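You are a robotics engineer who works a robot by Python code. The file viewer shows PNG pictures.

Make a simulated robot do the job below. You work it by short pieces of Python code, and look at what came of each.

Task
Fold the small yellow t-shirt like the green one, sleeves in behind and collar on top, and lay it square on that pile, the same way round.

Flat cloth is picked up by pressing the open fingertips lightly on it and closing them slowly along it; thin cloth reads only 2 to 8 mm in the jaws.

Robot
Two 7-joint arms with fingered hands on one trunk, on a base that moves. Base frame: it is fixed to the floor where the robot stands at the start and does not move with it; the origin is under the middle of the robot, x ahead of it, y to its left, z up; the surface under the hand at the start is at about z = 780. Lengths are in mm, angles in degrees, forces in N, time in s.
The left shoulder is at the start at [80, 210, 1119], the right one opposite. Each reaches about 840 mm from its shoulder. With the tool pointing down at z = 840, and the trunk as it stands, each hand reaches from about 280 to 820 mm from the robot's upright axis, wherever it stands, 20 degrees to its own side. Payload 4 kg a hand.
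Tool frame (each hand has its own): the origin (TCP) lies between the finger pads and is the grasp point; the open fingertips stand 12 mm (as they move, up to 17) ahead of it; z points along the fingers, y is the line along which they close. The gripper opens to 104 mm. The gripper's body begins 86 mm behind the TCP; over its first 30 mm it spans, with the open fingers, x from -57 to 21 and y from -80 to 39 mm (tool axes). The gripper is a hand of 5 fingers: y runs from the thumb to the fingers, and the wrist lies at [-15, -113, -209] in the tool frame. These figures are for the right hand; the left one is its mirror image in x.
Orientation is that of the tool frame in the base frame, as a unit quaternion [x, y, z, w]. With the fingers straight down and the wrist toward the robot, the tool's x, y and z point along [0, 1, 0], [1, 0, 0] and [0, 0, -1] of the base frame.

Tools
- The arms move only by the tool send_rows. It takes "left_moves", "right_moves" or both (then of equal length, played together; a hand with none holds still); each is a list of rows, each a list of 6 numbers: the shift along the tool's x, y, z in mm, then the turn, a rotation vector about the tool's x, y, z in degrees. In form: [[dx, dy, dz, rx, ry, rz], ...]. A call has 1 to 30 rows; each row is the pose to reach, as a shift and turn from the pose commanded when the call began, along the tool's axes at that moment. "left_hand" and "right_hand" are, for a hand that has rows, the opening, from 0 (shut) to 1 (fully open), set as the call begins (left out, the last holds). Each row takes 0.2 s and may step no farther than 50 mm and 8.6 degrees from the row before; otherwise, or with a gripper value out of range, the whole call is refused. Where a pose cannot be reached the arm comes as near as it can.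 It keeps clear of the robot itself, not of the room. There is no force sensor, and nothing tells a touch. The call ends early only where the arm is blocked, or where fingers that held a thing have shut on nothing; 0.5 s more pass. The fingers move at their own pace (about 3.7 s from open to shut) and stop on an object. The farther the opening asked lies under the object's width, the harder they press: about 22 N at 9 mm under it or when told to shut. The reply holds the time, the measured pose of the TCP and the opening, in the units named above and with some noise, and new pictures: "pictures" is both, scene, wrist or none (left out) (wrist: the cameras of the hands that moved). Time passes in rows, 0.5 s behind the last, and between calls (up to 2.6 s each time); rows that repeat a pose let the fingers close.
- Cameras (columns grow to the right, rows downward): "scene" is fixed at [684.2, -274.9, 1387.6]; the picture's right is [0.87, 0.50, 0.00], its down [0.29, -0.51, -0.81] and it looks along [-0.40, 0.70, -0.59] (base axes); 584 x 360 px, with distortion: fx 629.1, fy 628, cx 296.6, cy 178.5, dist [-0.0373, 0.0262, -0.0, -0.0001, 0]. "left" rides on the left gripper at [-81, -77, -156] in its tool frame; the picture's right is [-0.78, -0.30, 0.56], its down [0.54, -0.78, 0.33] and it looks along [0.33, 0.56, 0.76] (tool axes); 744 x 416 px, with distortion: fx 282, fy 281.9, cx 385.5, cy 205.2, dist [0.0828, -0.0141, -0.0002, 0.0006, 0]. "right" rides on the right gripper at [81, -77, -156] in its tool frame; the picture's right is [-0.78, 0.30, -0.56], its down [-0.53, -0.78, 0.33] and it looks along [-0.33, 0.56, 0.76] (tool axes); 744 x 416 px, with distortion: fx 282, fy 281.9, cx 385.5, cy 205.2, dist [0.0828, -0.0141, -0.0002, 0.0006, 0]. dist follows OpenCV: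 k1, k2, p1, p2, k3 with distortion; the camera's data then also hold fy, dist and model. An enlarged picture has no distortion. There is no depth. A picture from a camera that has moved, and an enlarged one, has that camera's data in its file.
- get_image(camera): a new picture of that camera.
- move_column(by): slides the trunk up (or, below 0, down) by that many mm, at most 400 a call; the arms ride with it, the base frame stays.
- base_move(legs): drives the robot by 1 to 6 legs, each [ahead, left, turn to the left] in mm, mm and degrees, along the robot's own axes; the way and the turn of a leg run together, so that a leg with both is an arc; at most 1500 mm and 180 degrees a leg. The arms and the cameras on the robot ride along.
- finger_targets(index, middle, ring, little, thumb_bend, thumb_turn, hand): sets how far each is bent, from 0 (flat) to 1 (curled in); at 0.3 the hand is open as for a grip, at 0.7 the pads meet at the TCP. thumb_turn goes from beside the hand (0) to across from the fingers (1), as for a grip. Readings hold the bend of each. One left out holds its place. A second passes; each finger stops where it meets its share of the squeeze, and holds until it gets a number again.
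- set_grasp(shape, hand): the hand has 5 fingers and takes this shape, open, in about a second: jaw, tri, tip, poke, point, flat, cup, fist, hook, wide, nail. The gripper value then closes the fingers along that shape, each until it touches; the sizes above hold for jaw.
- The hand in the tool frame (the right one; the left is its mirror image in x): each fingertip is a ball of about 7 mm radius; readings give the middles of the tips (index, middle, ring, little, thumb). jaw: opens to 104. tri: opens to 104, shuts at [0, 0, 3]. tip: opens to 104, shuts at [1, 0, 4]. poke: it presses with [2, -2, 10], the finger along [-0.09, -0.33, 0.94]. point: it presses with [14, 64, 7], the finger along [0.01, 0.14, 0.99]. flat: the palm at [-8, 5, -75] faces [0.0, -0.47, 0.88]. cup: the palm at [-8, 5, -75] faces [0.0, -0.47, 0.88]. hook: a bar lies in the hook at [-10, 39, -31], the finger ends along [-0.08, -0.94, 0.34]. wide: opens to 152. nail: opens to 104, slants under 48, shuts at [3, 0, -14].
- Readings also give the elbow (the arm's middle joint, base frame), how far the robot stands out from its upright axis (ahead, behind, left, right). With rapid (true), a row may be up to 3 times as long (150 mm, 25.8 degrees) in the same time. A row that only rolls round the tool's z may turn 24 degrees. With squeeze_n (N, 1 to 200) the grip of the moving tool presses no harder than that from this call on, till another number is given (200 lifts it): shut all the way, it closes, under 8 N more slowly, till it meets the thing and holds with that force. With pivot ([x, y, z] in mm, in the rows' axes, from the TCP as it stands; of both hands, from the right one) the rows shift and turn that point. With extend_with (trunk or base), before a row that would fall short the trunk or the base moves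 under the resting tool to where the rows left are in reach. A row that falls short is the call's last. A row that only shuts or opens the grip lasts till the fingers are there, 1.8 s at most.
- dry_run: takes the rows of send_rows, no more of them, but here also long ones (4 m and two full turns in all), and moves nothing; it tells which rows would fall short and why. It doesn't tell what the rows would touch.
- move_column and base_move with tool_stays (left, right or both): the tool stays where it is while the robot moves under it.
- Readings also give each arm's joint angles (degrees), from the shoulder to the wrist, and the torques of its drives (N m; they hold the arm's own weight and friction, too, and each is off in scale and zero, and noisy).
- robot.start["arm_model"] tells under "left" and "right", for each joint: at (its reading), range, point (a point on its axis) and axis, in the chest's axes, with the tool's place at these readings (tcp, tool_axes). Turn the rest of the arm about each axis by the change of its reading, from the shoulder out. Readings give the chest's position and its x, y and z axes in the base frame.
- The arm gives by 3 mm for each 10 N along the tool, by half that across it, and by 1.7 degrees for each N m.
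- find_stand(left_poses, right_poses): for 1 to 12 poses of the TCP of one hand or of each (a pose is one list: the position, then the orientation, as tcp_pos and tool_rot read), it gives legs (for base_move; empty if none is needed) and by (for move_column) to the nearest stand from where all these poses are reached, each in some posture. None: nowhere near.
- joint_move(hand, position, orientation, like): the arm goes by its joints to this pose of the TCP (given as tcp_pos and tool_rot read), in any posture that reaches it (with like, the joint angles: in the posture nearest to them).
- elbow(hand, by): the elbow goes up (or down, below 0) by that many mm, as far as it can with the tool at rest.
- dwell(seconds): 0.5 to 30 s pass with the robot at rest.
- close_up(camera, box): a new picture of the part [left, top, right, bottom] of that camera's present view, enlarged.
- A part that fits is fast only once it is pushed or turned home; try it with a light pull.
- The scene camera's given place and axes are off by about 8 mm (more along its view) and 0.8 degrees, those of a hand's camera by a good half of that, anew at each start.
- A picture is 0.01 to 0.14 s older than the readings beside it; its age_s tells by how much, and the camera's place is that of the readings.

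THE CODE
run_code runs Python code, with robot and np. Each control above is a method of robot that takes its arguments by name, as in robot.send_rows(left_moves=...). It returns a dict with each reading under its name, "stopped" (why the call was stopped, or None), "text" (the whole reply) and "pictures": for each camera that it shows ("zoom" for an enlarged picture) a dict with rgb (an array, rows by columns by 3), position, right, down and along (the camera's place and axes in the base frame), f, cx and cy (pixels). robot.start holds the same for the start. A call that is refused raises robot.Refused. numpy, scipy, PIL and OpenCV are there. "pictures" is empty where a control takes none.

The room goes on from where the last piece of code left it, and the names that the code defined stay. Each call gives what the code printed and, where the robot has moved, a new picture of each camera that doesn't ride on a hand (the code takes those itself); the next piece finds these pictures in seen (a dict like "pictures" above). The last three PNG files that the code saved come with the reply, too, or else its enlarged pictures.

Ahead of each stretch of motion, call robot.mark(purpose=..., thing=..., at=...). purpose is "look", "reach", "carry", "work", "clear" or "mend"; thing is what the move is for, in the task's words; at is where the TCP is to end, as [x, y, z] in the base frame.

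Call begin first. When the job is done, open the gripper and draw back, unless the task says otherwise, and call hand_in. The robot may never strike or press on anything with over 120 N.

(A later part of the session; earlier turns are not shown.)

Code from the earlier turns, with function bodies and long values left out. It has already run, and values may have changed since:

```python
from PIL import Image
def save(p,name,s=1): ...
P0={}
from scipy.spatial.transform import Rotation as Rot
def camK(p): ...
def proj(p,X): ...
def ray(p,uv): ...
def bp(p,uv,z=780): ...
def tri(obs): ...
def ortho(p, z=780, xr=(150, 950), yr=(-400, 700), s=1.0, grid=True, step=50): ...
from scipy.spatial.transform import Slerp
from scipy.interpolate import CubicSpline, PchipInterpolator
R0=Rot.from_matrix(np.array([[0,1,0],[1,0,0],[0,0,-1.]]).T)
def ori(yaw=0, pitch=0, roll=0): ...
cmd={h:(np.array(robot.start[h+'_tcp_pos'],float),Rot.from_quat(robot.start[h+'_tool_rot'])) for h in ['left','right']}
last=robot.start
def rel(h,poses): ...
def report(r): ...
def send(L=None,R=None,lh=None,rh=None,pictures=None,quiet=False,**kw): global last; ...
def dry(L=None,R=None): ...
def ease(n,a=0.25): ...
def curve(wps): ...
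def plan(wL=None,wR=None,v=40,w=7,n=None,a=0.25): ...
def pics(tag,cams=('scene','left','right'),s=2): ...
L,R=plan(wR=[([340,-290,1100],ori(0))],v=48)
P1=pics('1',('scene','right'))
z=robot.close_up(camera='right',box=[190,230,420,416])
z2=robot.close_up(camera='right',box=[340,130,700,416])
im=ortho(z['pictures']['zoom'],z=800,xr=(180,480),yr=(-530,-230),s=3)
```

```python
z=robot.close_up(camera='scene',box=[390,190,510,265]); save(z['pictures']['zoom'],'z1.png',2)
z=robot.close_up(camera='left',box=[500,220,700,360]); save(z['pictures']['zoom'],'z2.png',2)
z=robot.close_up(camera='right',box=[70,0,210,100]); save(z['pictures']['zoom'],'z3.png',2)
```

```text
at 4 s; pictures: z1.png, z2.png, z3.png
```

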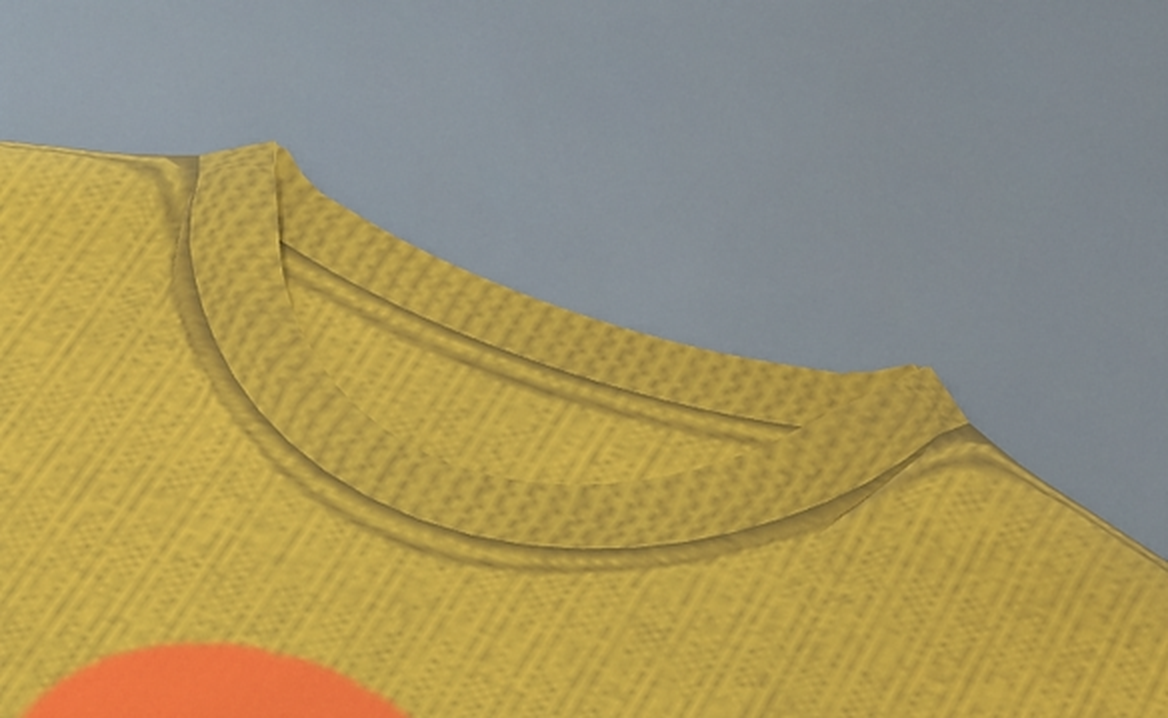

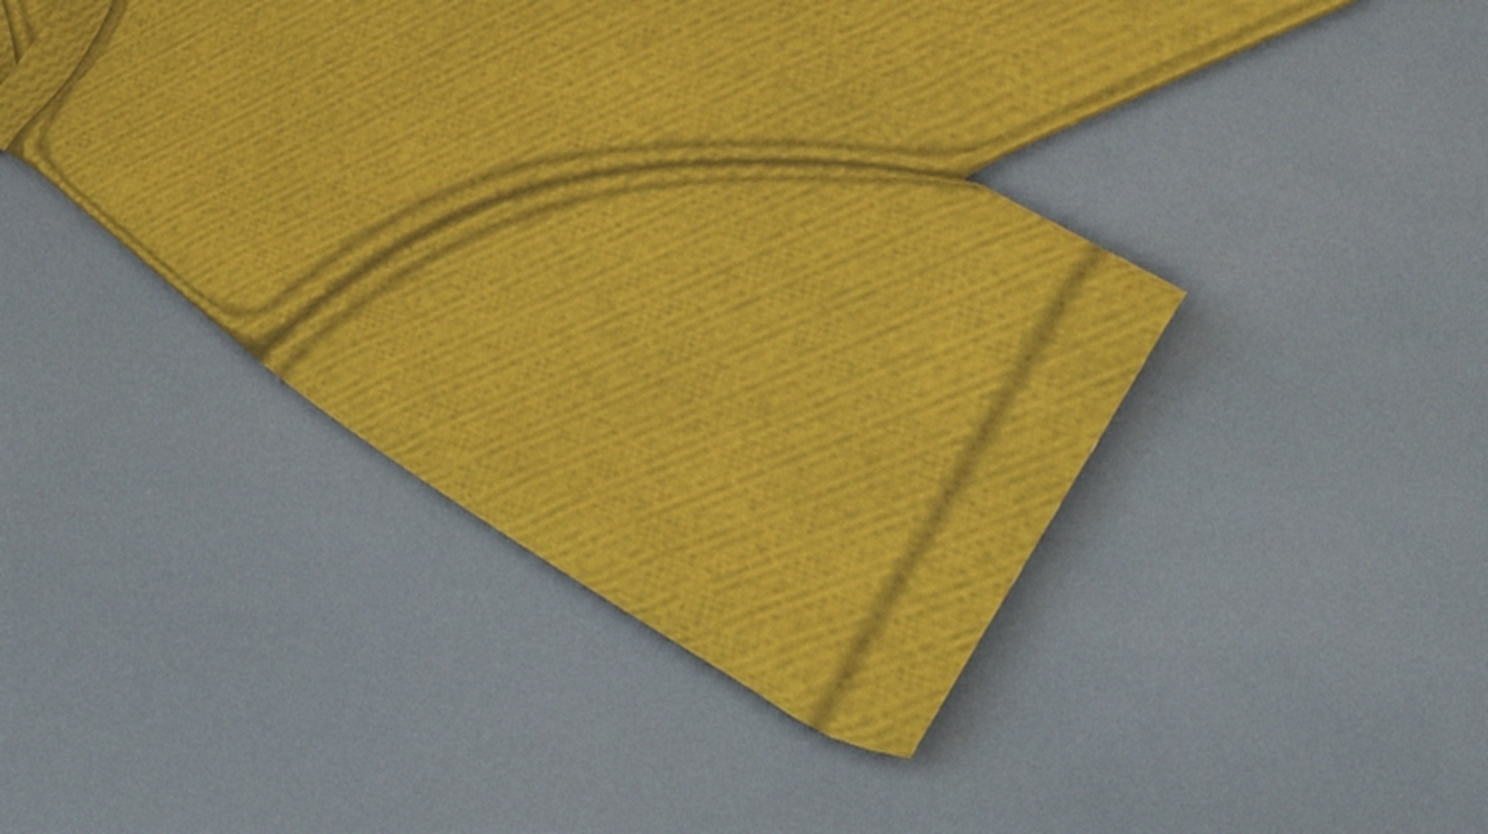

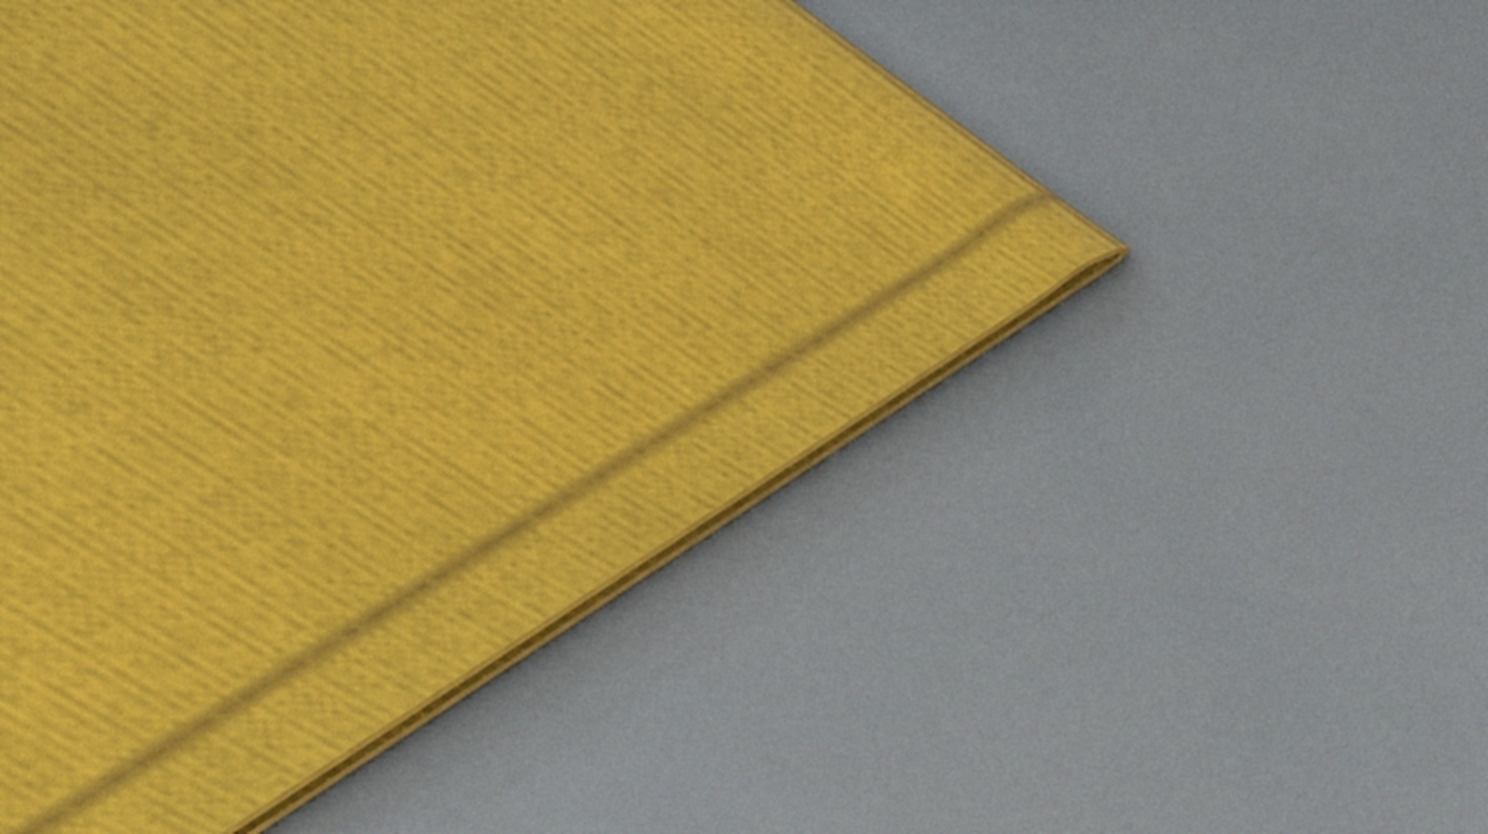

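```python
print(last['stands out'], last['chest position'], last['robot x, y, heading'])
def zoom(cam,box):
    return robot.close_up(camera=cam,box=box)['pictures']['zoom']
zl=zoom('left',[400,50,744,370]); zs=zoom('scene',[250,170,584,360])
a=ortho(zl,z=783,xr=(220,800),yr=(230,520),s=2); b=ortho(zs,z=783,xr=(220,800),yr=(230,520),s=2)
Image.fromarray(np.hstack([a,b])).save('o2.png')
AM=robot.start['arm_model']
from scipy.optimize import least_squares
def fk(h,q):
    m=AM[h]; Rm=np.eye(3); t=np.zeros(3); pts=[]
    for i in range(7):
        p=np.array(m['point'][i]); pts.append(Rm@p+t)
        Ri=Rot.from_rotvec(np.radians(q[i]-m['at'][i])*np.array(m['axis'][i])/np.linalg.norm(m['axis'][i])).as_matrix()
        t=t+Rm@(p-Ri@p); Rm=Rm@Ri
    return Rm@np.array(m['tcp'])+t, Rm@np.array(m['tool_axes']).T, np.array(pts)
def ik(h,p,r,base=(0,0,0),cz=1119,q0=None,wreg=0.02):
    Rb=Rot.from_euler('z',base[2],degrees=True); c=np.array([base[0]+2,base[1]+2,cz])
    pl=Rb.inv().apply(np.array(p)-c); rl=(Rb.inv()*r).as_matrix()
    rg=np.array(AM[h]['range']); mid=rg.mean(1); half=(rg[:,1]-rg[:,0])/2
    if q0 is None: q0=np.array(last[h+'_joint angles'])
    def f(q):
        P,Rm,_=fk(h,q)
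        return np.r_[P-pl, 200*Rot.from_matrix(Rm@rl.T).as_rotvec(), wreg*30*((q-mid)/half)**3]
    s=least_squares(f,np.clip(q0,rg[:,0]+1,rg[:,1]-1),bounds=(rg[:,0],rg[:,1]))
    pts=Rb.apply(fk(h,s.x)[2])+c
    return s.x,np.linalg.norm(s.fun[:6]),np.min(np.minimum(s.x-rg[:,0],rg[:,1]-s.x)),pts
print(fk('right',last['right_joint angles'])[0]+np.array(last['chest position']))
for base in [(0,200,0),(0,260,0),(0,260,15),(0,260,30),(0,200,30)]:
  for h,p in [('left',[378,432,792]),('right',[642,430,792])]:
    for yaw in [45,70,90]:
        q,e,m,pts=ik(h,p,ori(yaw),base)
        print(base,h,yaw,q.round(0),'err',round(e,1),'marg',round(m),'elb',pts[3].round(0))
```

```text
[420.0, 270.0, 560.0, 580.0] [1.3, 0.4, 1119.6] [-0.7, -1.9, 0.1]
[ 335.97091381 -292.85372312 1100.66734776]
(0, 200, 0) left 45 [  80.   12. -100.  125.  -22. -105.   57.] err 0.0 marg 10 elb [ 72. 478. 827.]
(0, 200, 0) left 70 [  38.   86. -117.  116.   57. -101.  153.] err 0.0 marg 14 elb [ 303.  610. 1108.]
(0, 200, 0) left 90 [-77.  65. 100. 108. -96. -70.  63.] err 0.0 marg 30 elb [122. 138. 998.]
(0, 200, 0) right 45 [-35.  77. -35.   2.  42. -41. -13.] err 11.9 marg 0 elb [ 323.  146. 1038.]
(0, 200, 0) right 70 [-31.  77. -36.   2.  64. -46. -50.] err 29.5 marg 0 elb [ 333.  130. 1038.]
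(0, 200, 0) right 90 [-30.  78. -37.   2.  73. -53. -73.] err 50.8 marg 0 elb [ 337.  123. 1040.]
(0, 260, 0) left 45 [  33.   82. -116.  121.   45. -100.  139.] err 0.0 marg 15 elb [ 319.  649. 1087.]
(0, 260, 0) left 70 [  23.   88. -117.  111.   66. -101.  162.] err 0.0 marg 10 elb [ 348.  605. 1121.]
(0, 260, 0) left 90 [  24.   81. -109.  103.   72. -111.  172.] err 0.0 marg 0 elb [ 343.  608. 1078.]
(0, 260, 0) right 45 [-25.  69. -29.  20.  34. -51. -13.] err 0.0 marg 18 elb [332. 159. 997.]
(0, 260, 0) right 70 [-26.  78. -25.   2.  55. -53. -55.] err 9.1 marg 0 elb [ 343.  170. 1037.]
(0, 260, 0) right 90 [-25.  78. -33.   2.  69. -60. -76.] err 31.9 marg 0 elb [ 347.  161. 1039.]
(0, 260, 15) left 45 [  16.   82. -111.  109.   46.  -97.  130.] err 0.0 marg 18 elb [ 270.  651. 1084.]
(0, 260, 15) left 70 [   6.   88. -114.   99.   66.  -99.  152.] err 0.0 marg 16 elb [ 297.  606. 1118.]
(0, 260, 15) left 90 [   1.   91. -116.   90.   81.  -99.  165.] err 0.0 marg 7 elb [ 307.  582. 1135.]
(0, 260, 15) right 45 [  6.  61. -56.  50.  44. -57.   5.] err 0.0 marg 48 elb [389. 104. 965.]
(0, 260, 15) right 70 [  3.  65. -50.  38.  64. -60. -36.] err 0.0 marg 36 elb [395. 117. 980.]
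(0, 260, 15) right 90 [ -5.  72. -35.  16.  67. -69. -69.] err 0.0 marg 14 elb [ 399.  163. 1011.]
(0, 260, 30) left 45 [  -0.   79. -106.   98.   44.  -94.  119.] err 0.0 marg 21 elb [ 212.  645. 1070.]
(0, 260, 30) left 70 [ -10.   86. -110.   87.   63.  -98.  141.] err 0.0 marg 17 elb [ 241.  599. 1106.]
(0, 260, 30) left 90 [ -16.   89. -114.   77.   78. -100.  154.] err 0.0 marg 15 elb [ 252.  571. 1121.]
(0, 260, 30) right 45 [ 33.  57. -66.  70.  43. -61.  13.] err 0.0 marg 54 elb [421.  85. 949.]
(0, 260, 30) right 70 [ 33.  60. -63.  60.  66. -61. -25.] err 0.0 marg 54 elb [429.  87. 961.]
(0, 260, 30) right 90 [ 28.  64. -60.  47.  80. -68. -54.] err 0.0 marg 45 elb [441. 109. 979.]
(0, 200, 30) left 45 [  13.   76. -104.  102.   38.  -92.  110.] err 0.0 marg 23 elb [ 167.  633. 1051.]
(0, 200, 30) left 70 [   1.   84. -109.   92.   57.  -97.  135.] err 0.0 marg 18 elb [ 212.  592. 1098.]
(0, 200, 30) left 90 [  -6.   88. -112.   82.   72.  -99.  150.] err 0.0 marg 16 elb [ 230.  562. 1117.]
(0, 200, 30) right 45 [ 21.  59. -61.  59.  40. -60.  15.] err 0.0 marg 55 elb [428.  79. 958.]
(0, 200, 30) right 70 [ 21.  62. -57.  50.  62. -59. -24.] err 0.0 marg 48 elb [434.  82. 968.]
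(0, 200, 30) right 90 [ 16.  66. -51.  35.  75. -67. -55.] err 0.0 marg 33 elb [440. 109. 986.]
at 4 s; pictures: o2.png
```

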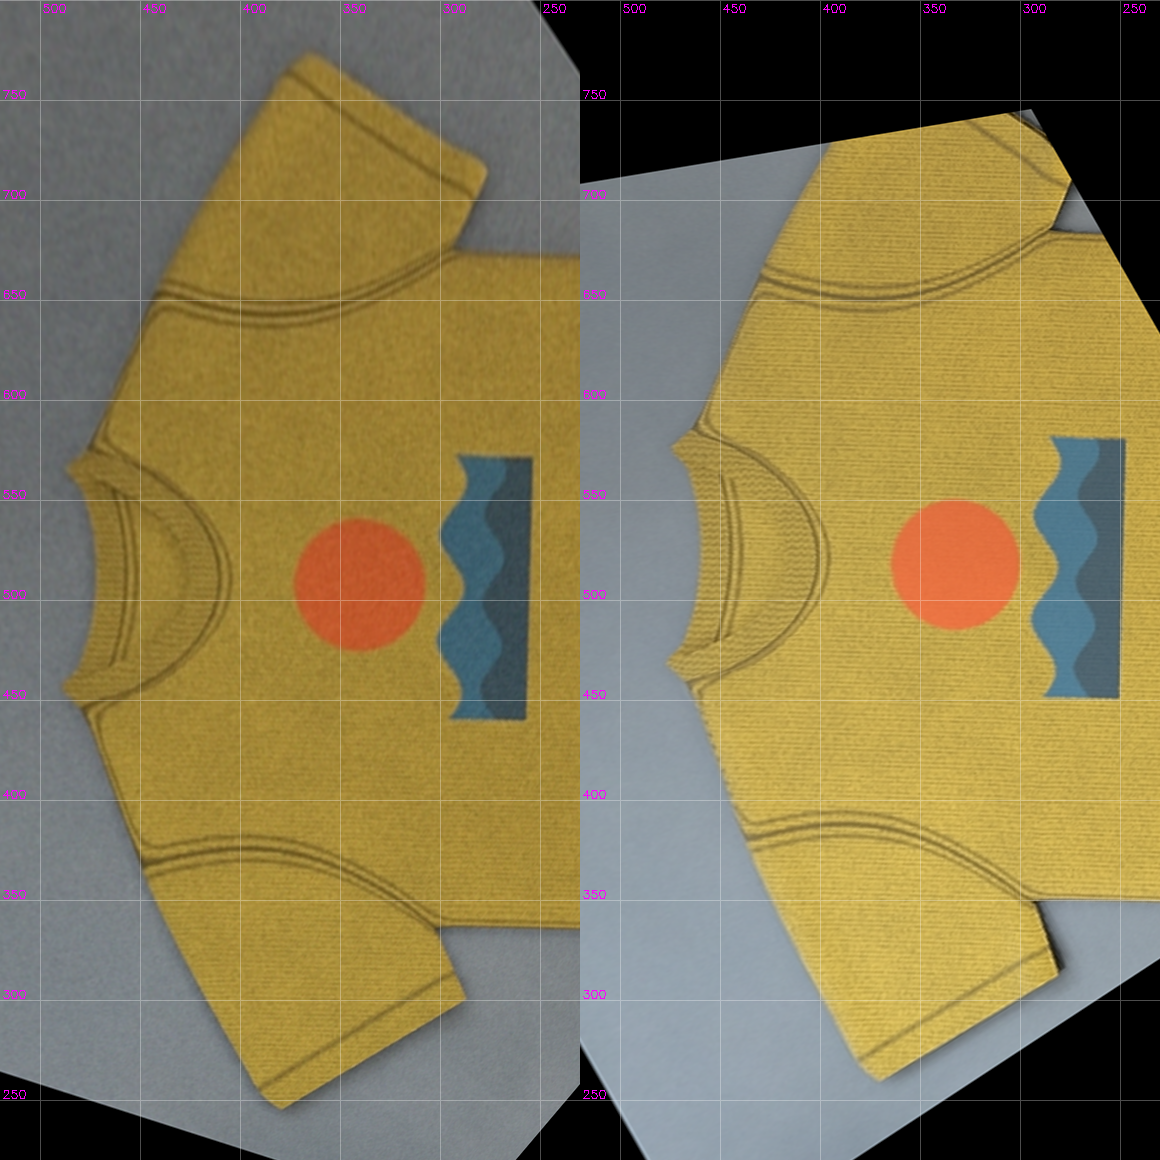

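```python
z=zoom('left',[640,360,744,416]); save(z,'z1.png')
z=zoom('right',[0,350,140,416]); Image.fromarray(np.clip(z['rgb']*2.5,0,255).astype(np.uint8)).save('z2.png')
z=zoom('scene',[0,240,200,360]); save(z,'z3.png')
def pose(p,r): return [*map(float,p),*map(float,r.as_quat())]
r=robot.find_stand(left_poses=[pose([378,432,792],ori(85))],right_poses=[pose([642,430,792],ori(80))])
print(r['text'])
import shutil,os
print(shutil.which('gcc'),shutil.which('cc'),os.cpu_count())
```

```text
legs: [[150.0, 225.0, 0.0], [0.0, 0.0, 15.0]]
by: 0.0
None None 2
at 4 s; pictures: scene, z1.png, z2.png, z3.png
```

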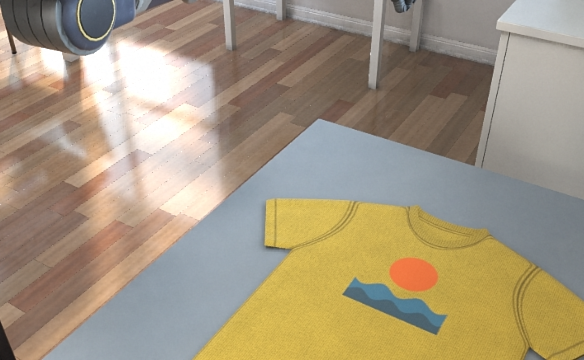

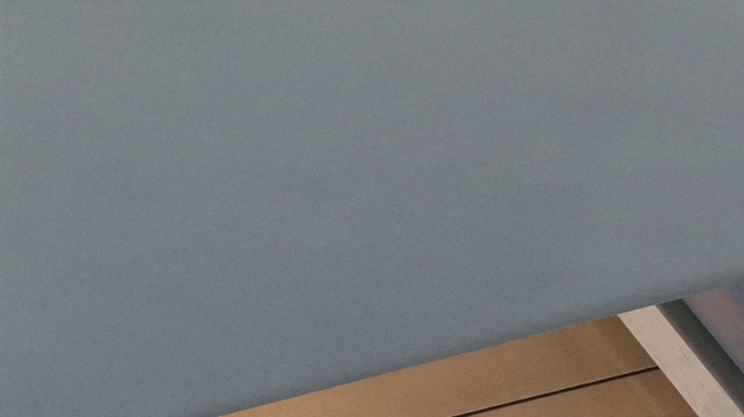

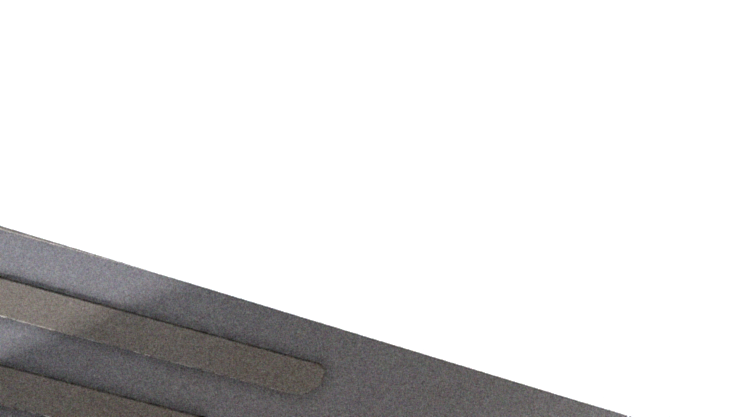

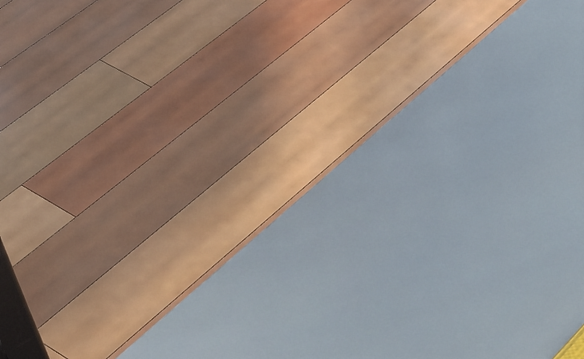

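```python
def lay(O,psi):
    c,s=np.cos(np.radians(psi)),np.sin(np.radians(psi))
    return lambda u,v,z: np.array([O[0]+u*c-v*s,O[1]+u*s+v*c,z])
def chk(name,h,p,r,base,cz,q0=None):
    q,e,m,pts=ik(h,p,r,base,cz,q0)
    print(f'{name:14s}',h[0],np.round(p),q.round(0),'err',round(e,1),'marg',round(m),'elb',pts[3].round(0))
    return q
qL=[30,70,-70,90,40,-70,40]; qR=[30,70,-70,90,40,-70,0]
for base,O,psi in [((20,200,20),(262,275),18)]:
    F=lay(O,psi)
    for yaw in [75,85]:
        chk('sh L','left',[378,428,792],ori(yaw),base,1119,[0,85,-110,95,60,-98,140])
        chk('sh R','right',[642,425,792],ori(yaw),base,1119,qR)
    for cz in [1170,1220]:
        print(cz)
        for h,sg in [('left',1),('right',-1)]:
            chk('hang',h,F(460,sg*135,1230),ori(psi,-55),base,cz,qL)
            chk('mid',h,F(250,sg*135,1000),ori(psi,-40),base,cz,qL)
            chk('end',h,F(60,sg*135,805),ori(psi,-20),base,cz,qL)
        chk('sleeve0','left',F(125,235,792),ori(psi-90),base,cz,qL)
        chk('sleeve1','left',F(125,-50,805),ori(psi-90,20),base,cz,qL)
        chk('hemc0','right',F(430,145,792),ori(psi+60),base,cz,qR)
        chk('hemc1','right',F(430,40,805),ori(psi+60,-20),base,cz,qR)
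print(ori(0,-30).apply([0,0,1]))
```

```text
sh L           l [378 428 792] [  11.   87. -114.  102.   63.  -99.  150.] err 0.0 marg 16 elb [ 272.  594. 1115.]
sh R           r [642 425 792] [  4.  64. -50.  39.  64. -60. -35.] err 0.0 marg 37 elb [426.  89. 978.]
sh L           l [378 428 792] [   8.   89. -115.   97.   71. -100.  157.] err 0.0 marg 15 elb [ 280.  581. 1124.]
sh R           r [642 425 792] [  1.  67. -46.  30.  69. -64. -51.] err 0.0 marg 28 elb [428. 105. 989.]
1170
hang           l [ 658.  546. 1230.] [-27.  63.  24.  84. -16. -49. -11.] err 0.0 marg 61 elb [ 279.  385. 1017.]
mid            l [ 458.  481. 1000.] [-27.   6.   8. 127. -20. -57.  14.] err 0.0 marg 20 elb [ 35. 421. 870.]
end            l [277. 422. 805.] [  40.   60. -147.  128.  -20. -100.  115.] err 14.9 marg 0 elb [ 147.  663. 1036.]
hang           r [ 741.  289. 1230.] [-26.  63.  29.  88. -15. -51. -17.] err 0.0 marg 59 elb [ 340.  222. 1018.]
mid            r [ 541.  224. 1000.] [-24.   3.  10. 130. -18. -57.  13.] err 0.0 marg 17 elb [161.  29. 869.]
end            r [361. 165. 805.] [  42.   61. -147.  130.  -16. -104.  116.] err 25.9 marg 0 elb [ 415.  -80. 1039.]
sleeve0        l [308. 537. 792.] [ 73.  58. -97.  92.  94. -74. -76.] err 0.0 marg 34 elb [ -11.  679. 1016.]
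sleeve1        l [396. 266. 805.] [  8.  64. -89.  85.  69. -72. -15.] err 0.0 marg 43 elb [ 254.  567. 1041.]
hemc0          r [626. 546. 792.] [-22.  73. -32.   2.  61. -43. -50.] err 20.0 marg 0 elb [ 385.  208. 1065.]
hemc1          r [659. 446. 805.] [ -2.  53. -15.  32.  64. -52. -69.] err 0.0 marg 30 elb [380. 112. 974.]
1220
hang           l [ 658.  546. 1230.] [-27.  54.  23.  86. -14. -44.  -9.] err 0.0 marg 61 elb [ 255.  390. 1031.]
mid            l [ 458.  481. 1000.] [  66.   30. -103.  122.  -28.  -60.   56.] err 0.0 marg 25 elb [ 16. 582. 965.]
end            l [277. 422. 805.] [  39.   55. -147.  119.  -19.  -96.  116.] err 26.6 marg 0 elb [ 145.  649. 1062.]
hang           r [ 741.  289. 1230.] [-24.  53.  25.  90. -12. -46. -12.] err 0.0 marg 57 elb [ 328.  194. 1027.]
mid            r [ 541.  224. 1000.] [  70.   44. -111.  125.  -27.  -65.   70.] err 0.0 marg 22 elb [ 292. -146. 1010.]
end            r [361. 165. 805.] [  40.   56. -147.  120.  -15. -100.  117.] err 37.9 marg 0 elb [ 405.  -70. 1065.]
sleeve0        l [308. 537. 792.] [ 74.  51. -98.  86.  88. -73. -82.] err 0.0 marg 33 elb [ -11.  658. 1035.]
sleeve1        l [396. 266. 805.] [  7.  55. -87.  80.  61. -71. -20.] err 0.0 marg 44 elb [ 232.  553. 1046.]
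hemc0          r [626. 546. 792.] [-22.  68. -36.   2.  67. -36. -54.] err 32.1 marg 0 elb [ 377.  202. 1092.]
hemc1          r [659. 446. 805.] [ -7.  55.   2.  18.  59. -49. -84.] err 0.0 marg 16 elb [ 374.  137. 1030.]
[ 0.5        0.        -0.8660254]
at 4 s; pictures: none, as the robot has not moved
```

```python
for base in [(0,228,20),(-9,226,20),(0,200,25)]:
  print(base)
  for cz in [1119]:
    qr=chk('grasp','right',[635,428,792],ori(72),base,cz,[4,64,-50,39,64,-60,-35])
    ql=chk('grasp','left',[385,432,792],ori(-72),base,cz,[90,70,-60,90,90,-80,-50])
    for nm,y,z,pr,pl in [('up',400,1000,-20,-20),('hang',430,1220,-45,-45),('mid',230,1010,-35,-10),('end',20,805,-25,25)]:
        qr=chk(nm,'right',[635,y,z],ori(80,pr),base,cz,qr)
        ql=chk(nm,'left',[385,y,z],ori(-80,pl),base,cz,ql)
```

```text
(0, 228, 20)
grasp          r [635 428 792] [  8.  64. -52.  42.  64. -60. -33.] err 0.0 marg 40 elb [409.  97. 976.]
grasp          l [385 432 792] [ 43.  59. -85.  91.  87. -70. -50.] err 0.0 marg 45 elb [103. 689. 964.]
up             r [ 635  400 1000] [ 22.  74. -48.  60.  85. -68. -37.] err 0.0 marg 47 elb [ 431.   31. 1022.]
up             l [ 385  400 1000] [ 39.  71. -62.  92. 115. -81. -49.] err 0.0 marg 34 elb [ 135.  701. 1014.]
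hang           r [ 635  430 1220] [ 13.  83. -21.  55.  83. -68. -35.] err 0.0 marg 41 elb [ 442.   87. 1067.]
hang           l [ 385  430 1220] [ 28.  78. -27.  77. 125. -91. -36.] err 0.0 marg 24 elb [ 192.  672. 1039.]
mid            r [ 635  230 1010] [ 48.  62. -42.  70. 102. -76. -54.] err 0.0 marg 39 elb [370. -74. 965.]
mid            l [ 385  230 1010] [ 10.  79. -63.  93.  96. -73. -21.] err 0.0 marg 42 elb [ 249.  613. 1055.]
end            r [635  20 805] [ 63.  58. -53.  40. 105. -90. -94.] err 0.0 marg 25 elb [ 320. -123.  951.]
end            l [385  20 805] [-55.  77. -66.  25.  68. -77. -23.] err 0.0 marg 23 elb [ 252.  300. 1045.]
(-9, 226, 20)
grasp          r [635 428 792] [  6.  65. -49.  38.  64. -60. -36.] err 0.0 marg 36 elb [400. 106. 980.]
grasp          l [385 432 792] [ 41.  59. -84.  89.  87. -70. -51.] err 0.0 marg 45 elb [101. 685. 965.]
up             r [ 635  400 1000] [ 21.  74. -46.  56.  85. -68. -39.] err 0.0 marg 47 elb [ 423.   37. 1024.]
up             l [ 385  400 1000] [ 37.  71. -61.  90. 115. -81. -50.] err 0.0 marg 34 elb [ 132.  696. 1015.]
hang           r [ 635  430 1220] [ 12.  84. -20.  52.  83. -68. -38.] err 0.0 marg 40 elb [ 433.   92. 1072.]
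hang           l [ 385  430 1220] [ 27.  78. -27.  75. 125. -91. -37.] err 0.0 marg 24 elb [ 187.  668. 1042.]
mid            r [ 635  230 1010] [ 46.  63. -41.  68. 102. -76. -55.] err 0.0 marg 39 elb [366. -71. 969.]
mid            l [ 385  230 1010] [  9.  79. -62.  91.  97. -74. -22.] err 0.0 marg 41 elb [ 242.  609. 1056.]
end            r [635  20 805] [ 60.  59. -51.  37. 104. -90. -95.] err 0.0 marg 25 elb [ 320. -119.  956.]
end            l [385  20 805] [-56.  77. -64.  22.  66. -77. -25.] err 0.0 marg 20 elb [ 240.  293. 1046.]
(0, 200, 25)
grasp          r [635 428 792] [ 12.  63. -54.  44.  63. -59. -29.] err 0.0 marg 42 elb [421.  87. 973.]
grasp          l [385 432 792] [ 37.  60. -82.  85.  90. -72. -56.] err 0.0 marg 43 elb [ 89. 662. 970.]
up             r [ 635  400 1000] [ 27.  73. -49.  62.  84. -67. -34.] err 0.0 marg 48 elb [ 444.   20. 1019.]
up             l [ 385  400 1000] [ 33.  73. -61.  85. 117. -84. -54.] err 0.0 marg 31 elb [ 118.  674. 1022.]
hang           r [ 635  430 1220] [ 17.  83. -23.  58.  82. -66. -32.] err 0.0 marg 41 elb [ 455.   78. 1062.]
hang           l [ 385  430 1220] [ 23.  80. -27.  68. 126. -94. -41.] err 0.0 marg 21 elb [ 173.  647. 1052.]
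mid            r [ 635  230 1010] [ 52.  60. -42.  75. 100. -74. -51.] err 0.0 marg 41 elb [380. -85. 956.]
mid            l [ 385  230 1010] [  8.  79. -62.  89.  99. -75. -27.] err 0.0 marg 40 elb [ 222.  596. 1056.]
end            r [635  20 805] [ 70.  55. -53.  48. 102. -89. -90.] err 0.0 marg 26 elb [ 318. -137.  936.]
end            l [385  20 805] [-54.  77. -69.  29.  70. -77. -24.] err 0.0 marg 27 elb [ 246.  297. 1043.]
at 4 s; pictures: none, as the robot has not moved
```

```python
robot.mark(purpose='reach',thing='yellow t-shirt, both shoulders',at=[635,428,792])
def sync(r):
    global last
    last=r
    for h in cmd: cmd[h]=(np.array(r[h+'_tcp_pos'],float),Rot.from_quat(r[h+'_tool_rot']))
r=robot.base_move(legs=[[34,218,20]])
print(r['text']); sync(r)
P2=pics('2',('left','right'))
```

```text
time: 5.8
left_tcp_pos: [152.6, 784.6, 1098.9]
left_tool_rot: [0.571, 0.821, 0.0, 0.0]
left_width: 103.8
left_shape: jaw
left_bend: [0.3, 0.3, 0.3, 0.3, 0.3, 0.97]
left_fingertips: [[-6.4, 58.0, 3.0], [10.9, 59.3, 4.3], [27.8, 59.2, 0.6], [43.0, 56.8, -19.7], [0.1, -59.0, 2.2]]
left_joint angles: [96.4, 85.8, -41.0, 96.8, 92.1, -102.0, -0.7]
left_joint torques: [0.91, 9.59, 3.36, 0.17, 0.09, 0.91, -0.14]
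left_elbow: [-151.0, 704.0, 1083.0]
right_tcp_pos: [413.8, 67.3, 1100.2]
right_tool_rot: [0.569, 0.823, 0.0, -0.001]
right_width: 103.6
right_shape: jaw
right_bend: [0.3, 0.3, 0.3, 0.3, 0.3, 0.97]
right_fingertips: [[5.2, 58.0, 2.7], [-11.2, 58.4, 4.0], [-28.5, 59.7, -0.4], [-43.0, 56.8, -19.9], [-0.1, -59.7, 1.8]]
right_joint angles: [88.7, 97.9, -39.1, 121.7, 102.2, -98.5, 39.1]
right_joint torques: [0.35, 12.53, 3.92, -3.27, -0.56, 0.41, -0.02]
right_elbow: [243.0, -232.0, 1146.0]
trunk travel left (down, up): [-495.0, 345.0]
robot x, y, heading: [-4.5, 220.9, 20.7]
stands out: [420.0, 270.0, 560.0, 580.0]
chest position: [-4.0, 221.5, 1119.6]
chest axes: [[0.9363, 0.3513, -0.0012], [-0.3513, 0.9363, -0.0015], [0.0006, 0.0018, 1.0]]
at 6 s; pictures: scene, left_2.png, right_2.png
```

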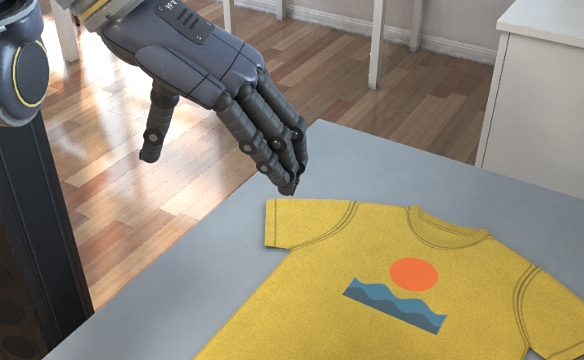

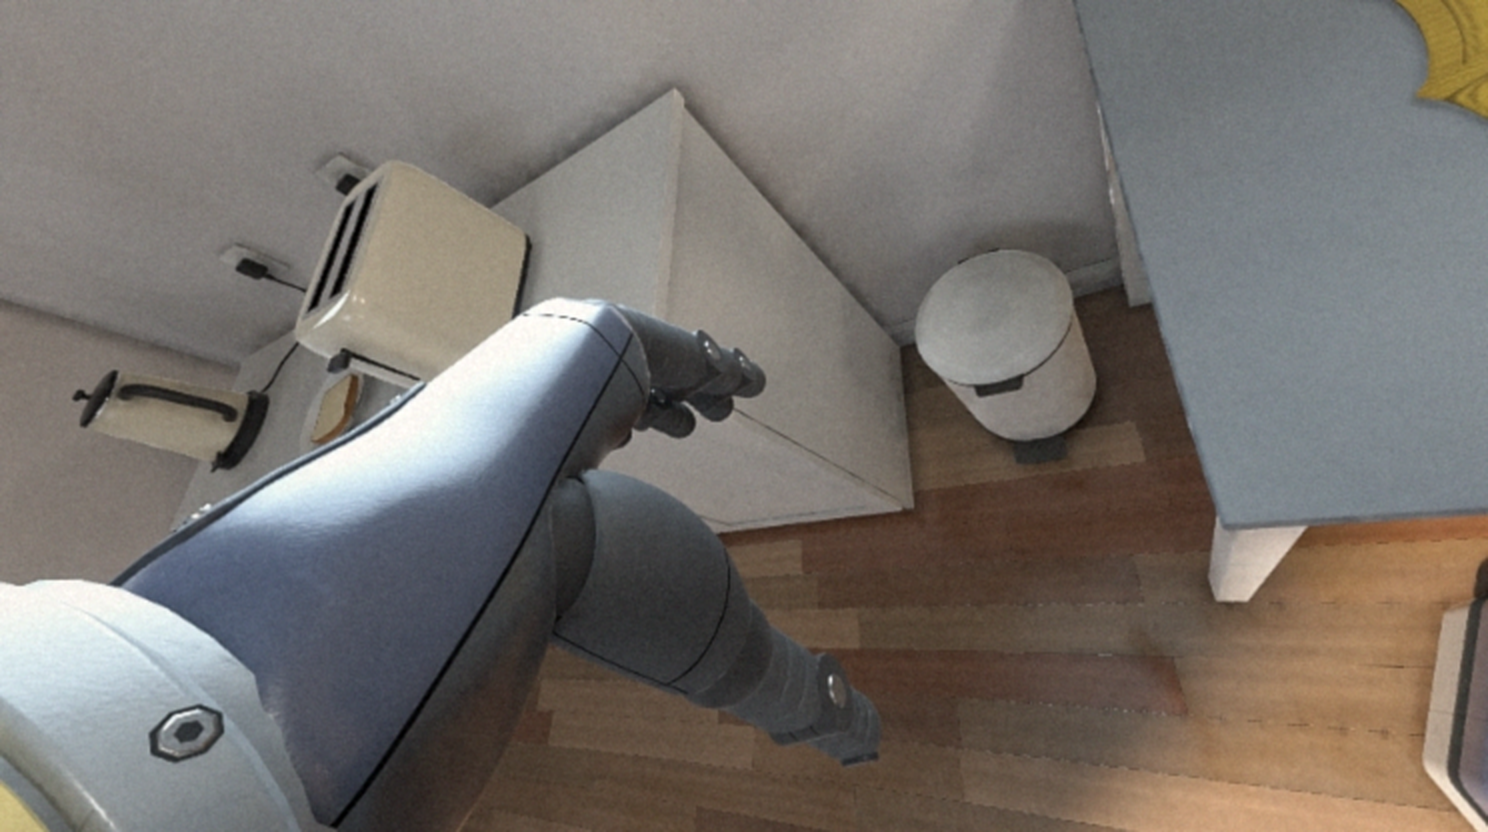

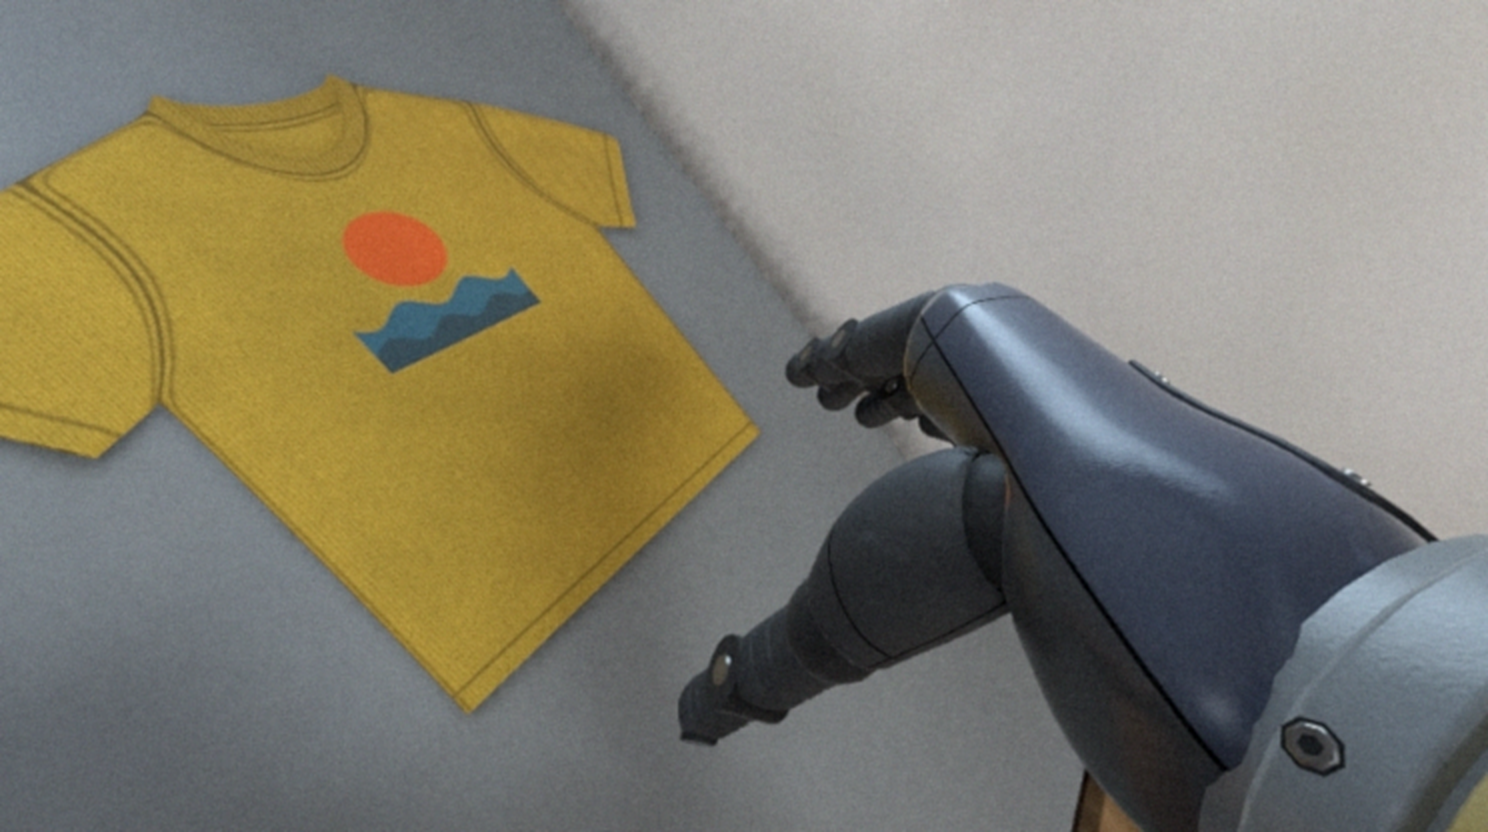

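```python
print('leg',bp(P2['left'],[(1215/2,600/2),(1248/2,601/2)],0)); print('base',bp(P2['left'],[(1445/2,610/2),(1424/2,765/2)],100))
print('table corner',bp(P2['left'],[(1224/2,524/2)],780))
Image.fromarray(ortho(P2['right'],z=783,xr=(200,850),yr=(-50,550),s=1.5)).save('o2.png')
L,R=plan(wL=[([385,432,880],ori(-74))],wR=[([635,428,880],ori(74))],v=48,w=8)
print(len(L)); dry(L,R)
```

```text
leg [[209.95088297 638.91983047   0.        ]
 [207.14456661 598.75466132   0.        ]]
base [[182.73950856 421.50207147 100.        ]
 [  8.74536986 500.11435876 100.        ]]
table corner [[191.58076689 648.06307187 780.        ]]
15
every row is in reach
left fingertips at the last pose, as now bent (base frame): [[395.0, 373.0, 878.0], [411.0, 377.0, 877.0], [428.0, 380.0, 881.0], [441.0, 387.0, 900.0], [368.0, 487.0, 879.0]]
right fingertips at the last pose, as now bent (base frame): [[645.0, 485.0, 877.0], [662.0, 481.0, 876.0], [678.0, 476.0, 880.0], [692.0, 470.0, 899.0], [619.0, 370.0, 878.0]]
at 6 s; pictures: scene, o2.png
```

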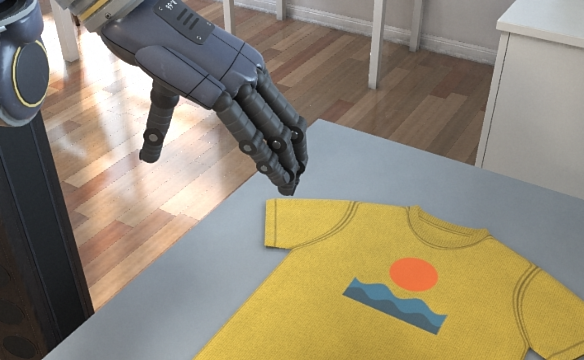

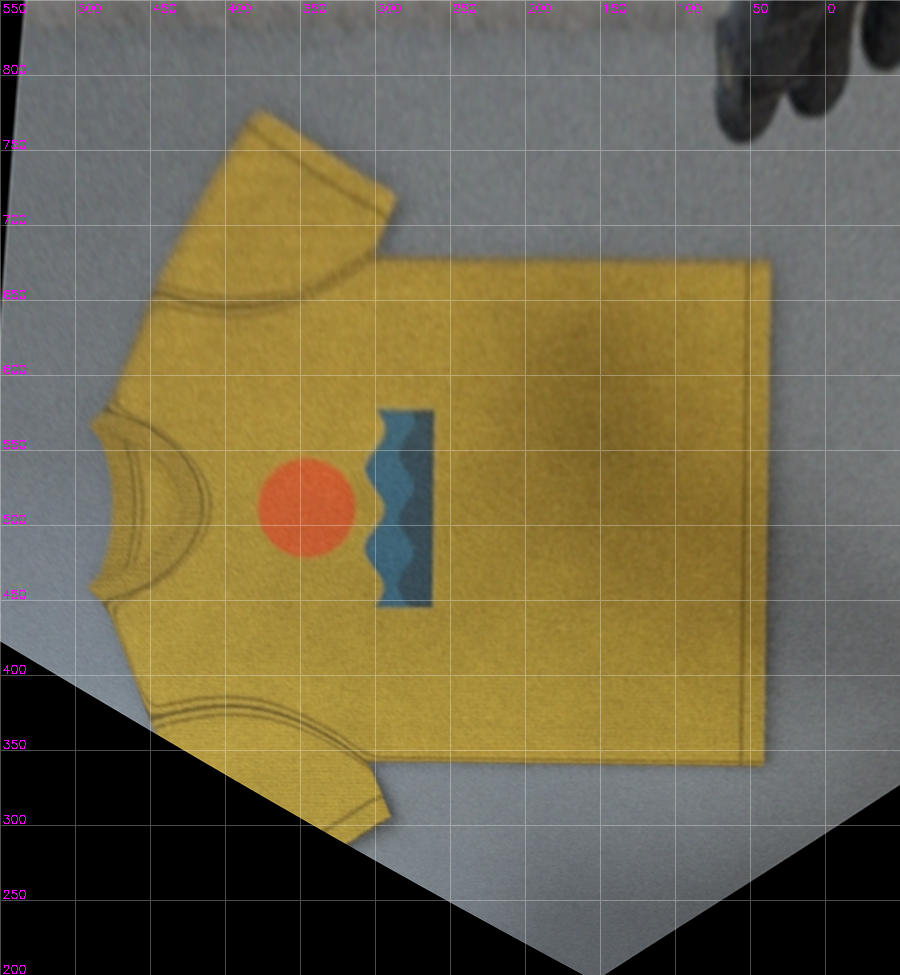

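```python
zR2=zoom('right',[0,20,400,370])
L,R=plan(wL=[([374,428,870],ori(-74))],wR=[([643,428,870],ori(74))],v=48,w=8)
r=send(L,R,lh=0.38,rh=0.38)
print(r['left_fingertips'],r['right_fingertips'],r['left_joint torques'],r['right_joint torques'])
P3=pics('3',('left','right'))
```

```text
t=9.9 stopped=None
 left: pos [373.6 426.1 870.6] err [-0.4 -1.9  0.6] rerr [ 0.1 -0.2 -0.3] w 38.2 J [39.5, 62.9, -72.2, 96.2, 89.4, -82.2, -44.3] elb [112.0, 683.0, 977.0]
 right: pos [643.7 426.7 870.2] err [ 0.7 -1.3  0.2] rerr [-0.1  0.1 -0.1] w 39.2 J [11.6, 79.3, -72.3, 41.2, 87.4, -60.3, -30.4] elb [437.0, 78.0, 1058.0]
[[-6.7, 26.0, 4.0], [11.2, 26.4, 3.9], [27.1, 28.0, -0.2], [41.7, 28.9, -11.5], [0.4, -28.3, 2.6]] [[6.0, 25.7, 3.9], [-10.6, 26.6, 4.2], [-27.2, 28.1, 0.2], [-42.6, 28.8, -12.4], [-0.1, -28.7, 2.7]] [0.92, 8.29, 3.62, 2.7, 0.51, 0.67, -0.09] [-0.7, 22.63, 4.66, 2.55, 0.39, 0.6, 0.02]
at 10 s; pictures: scene, left_3.png, right_3.png
```

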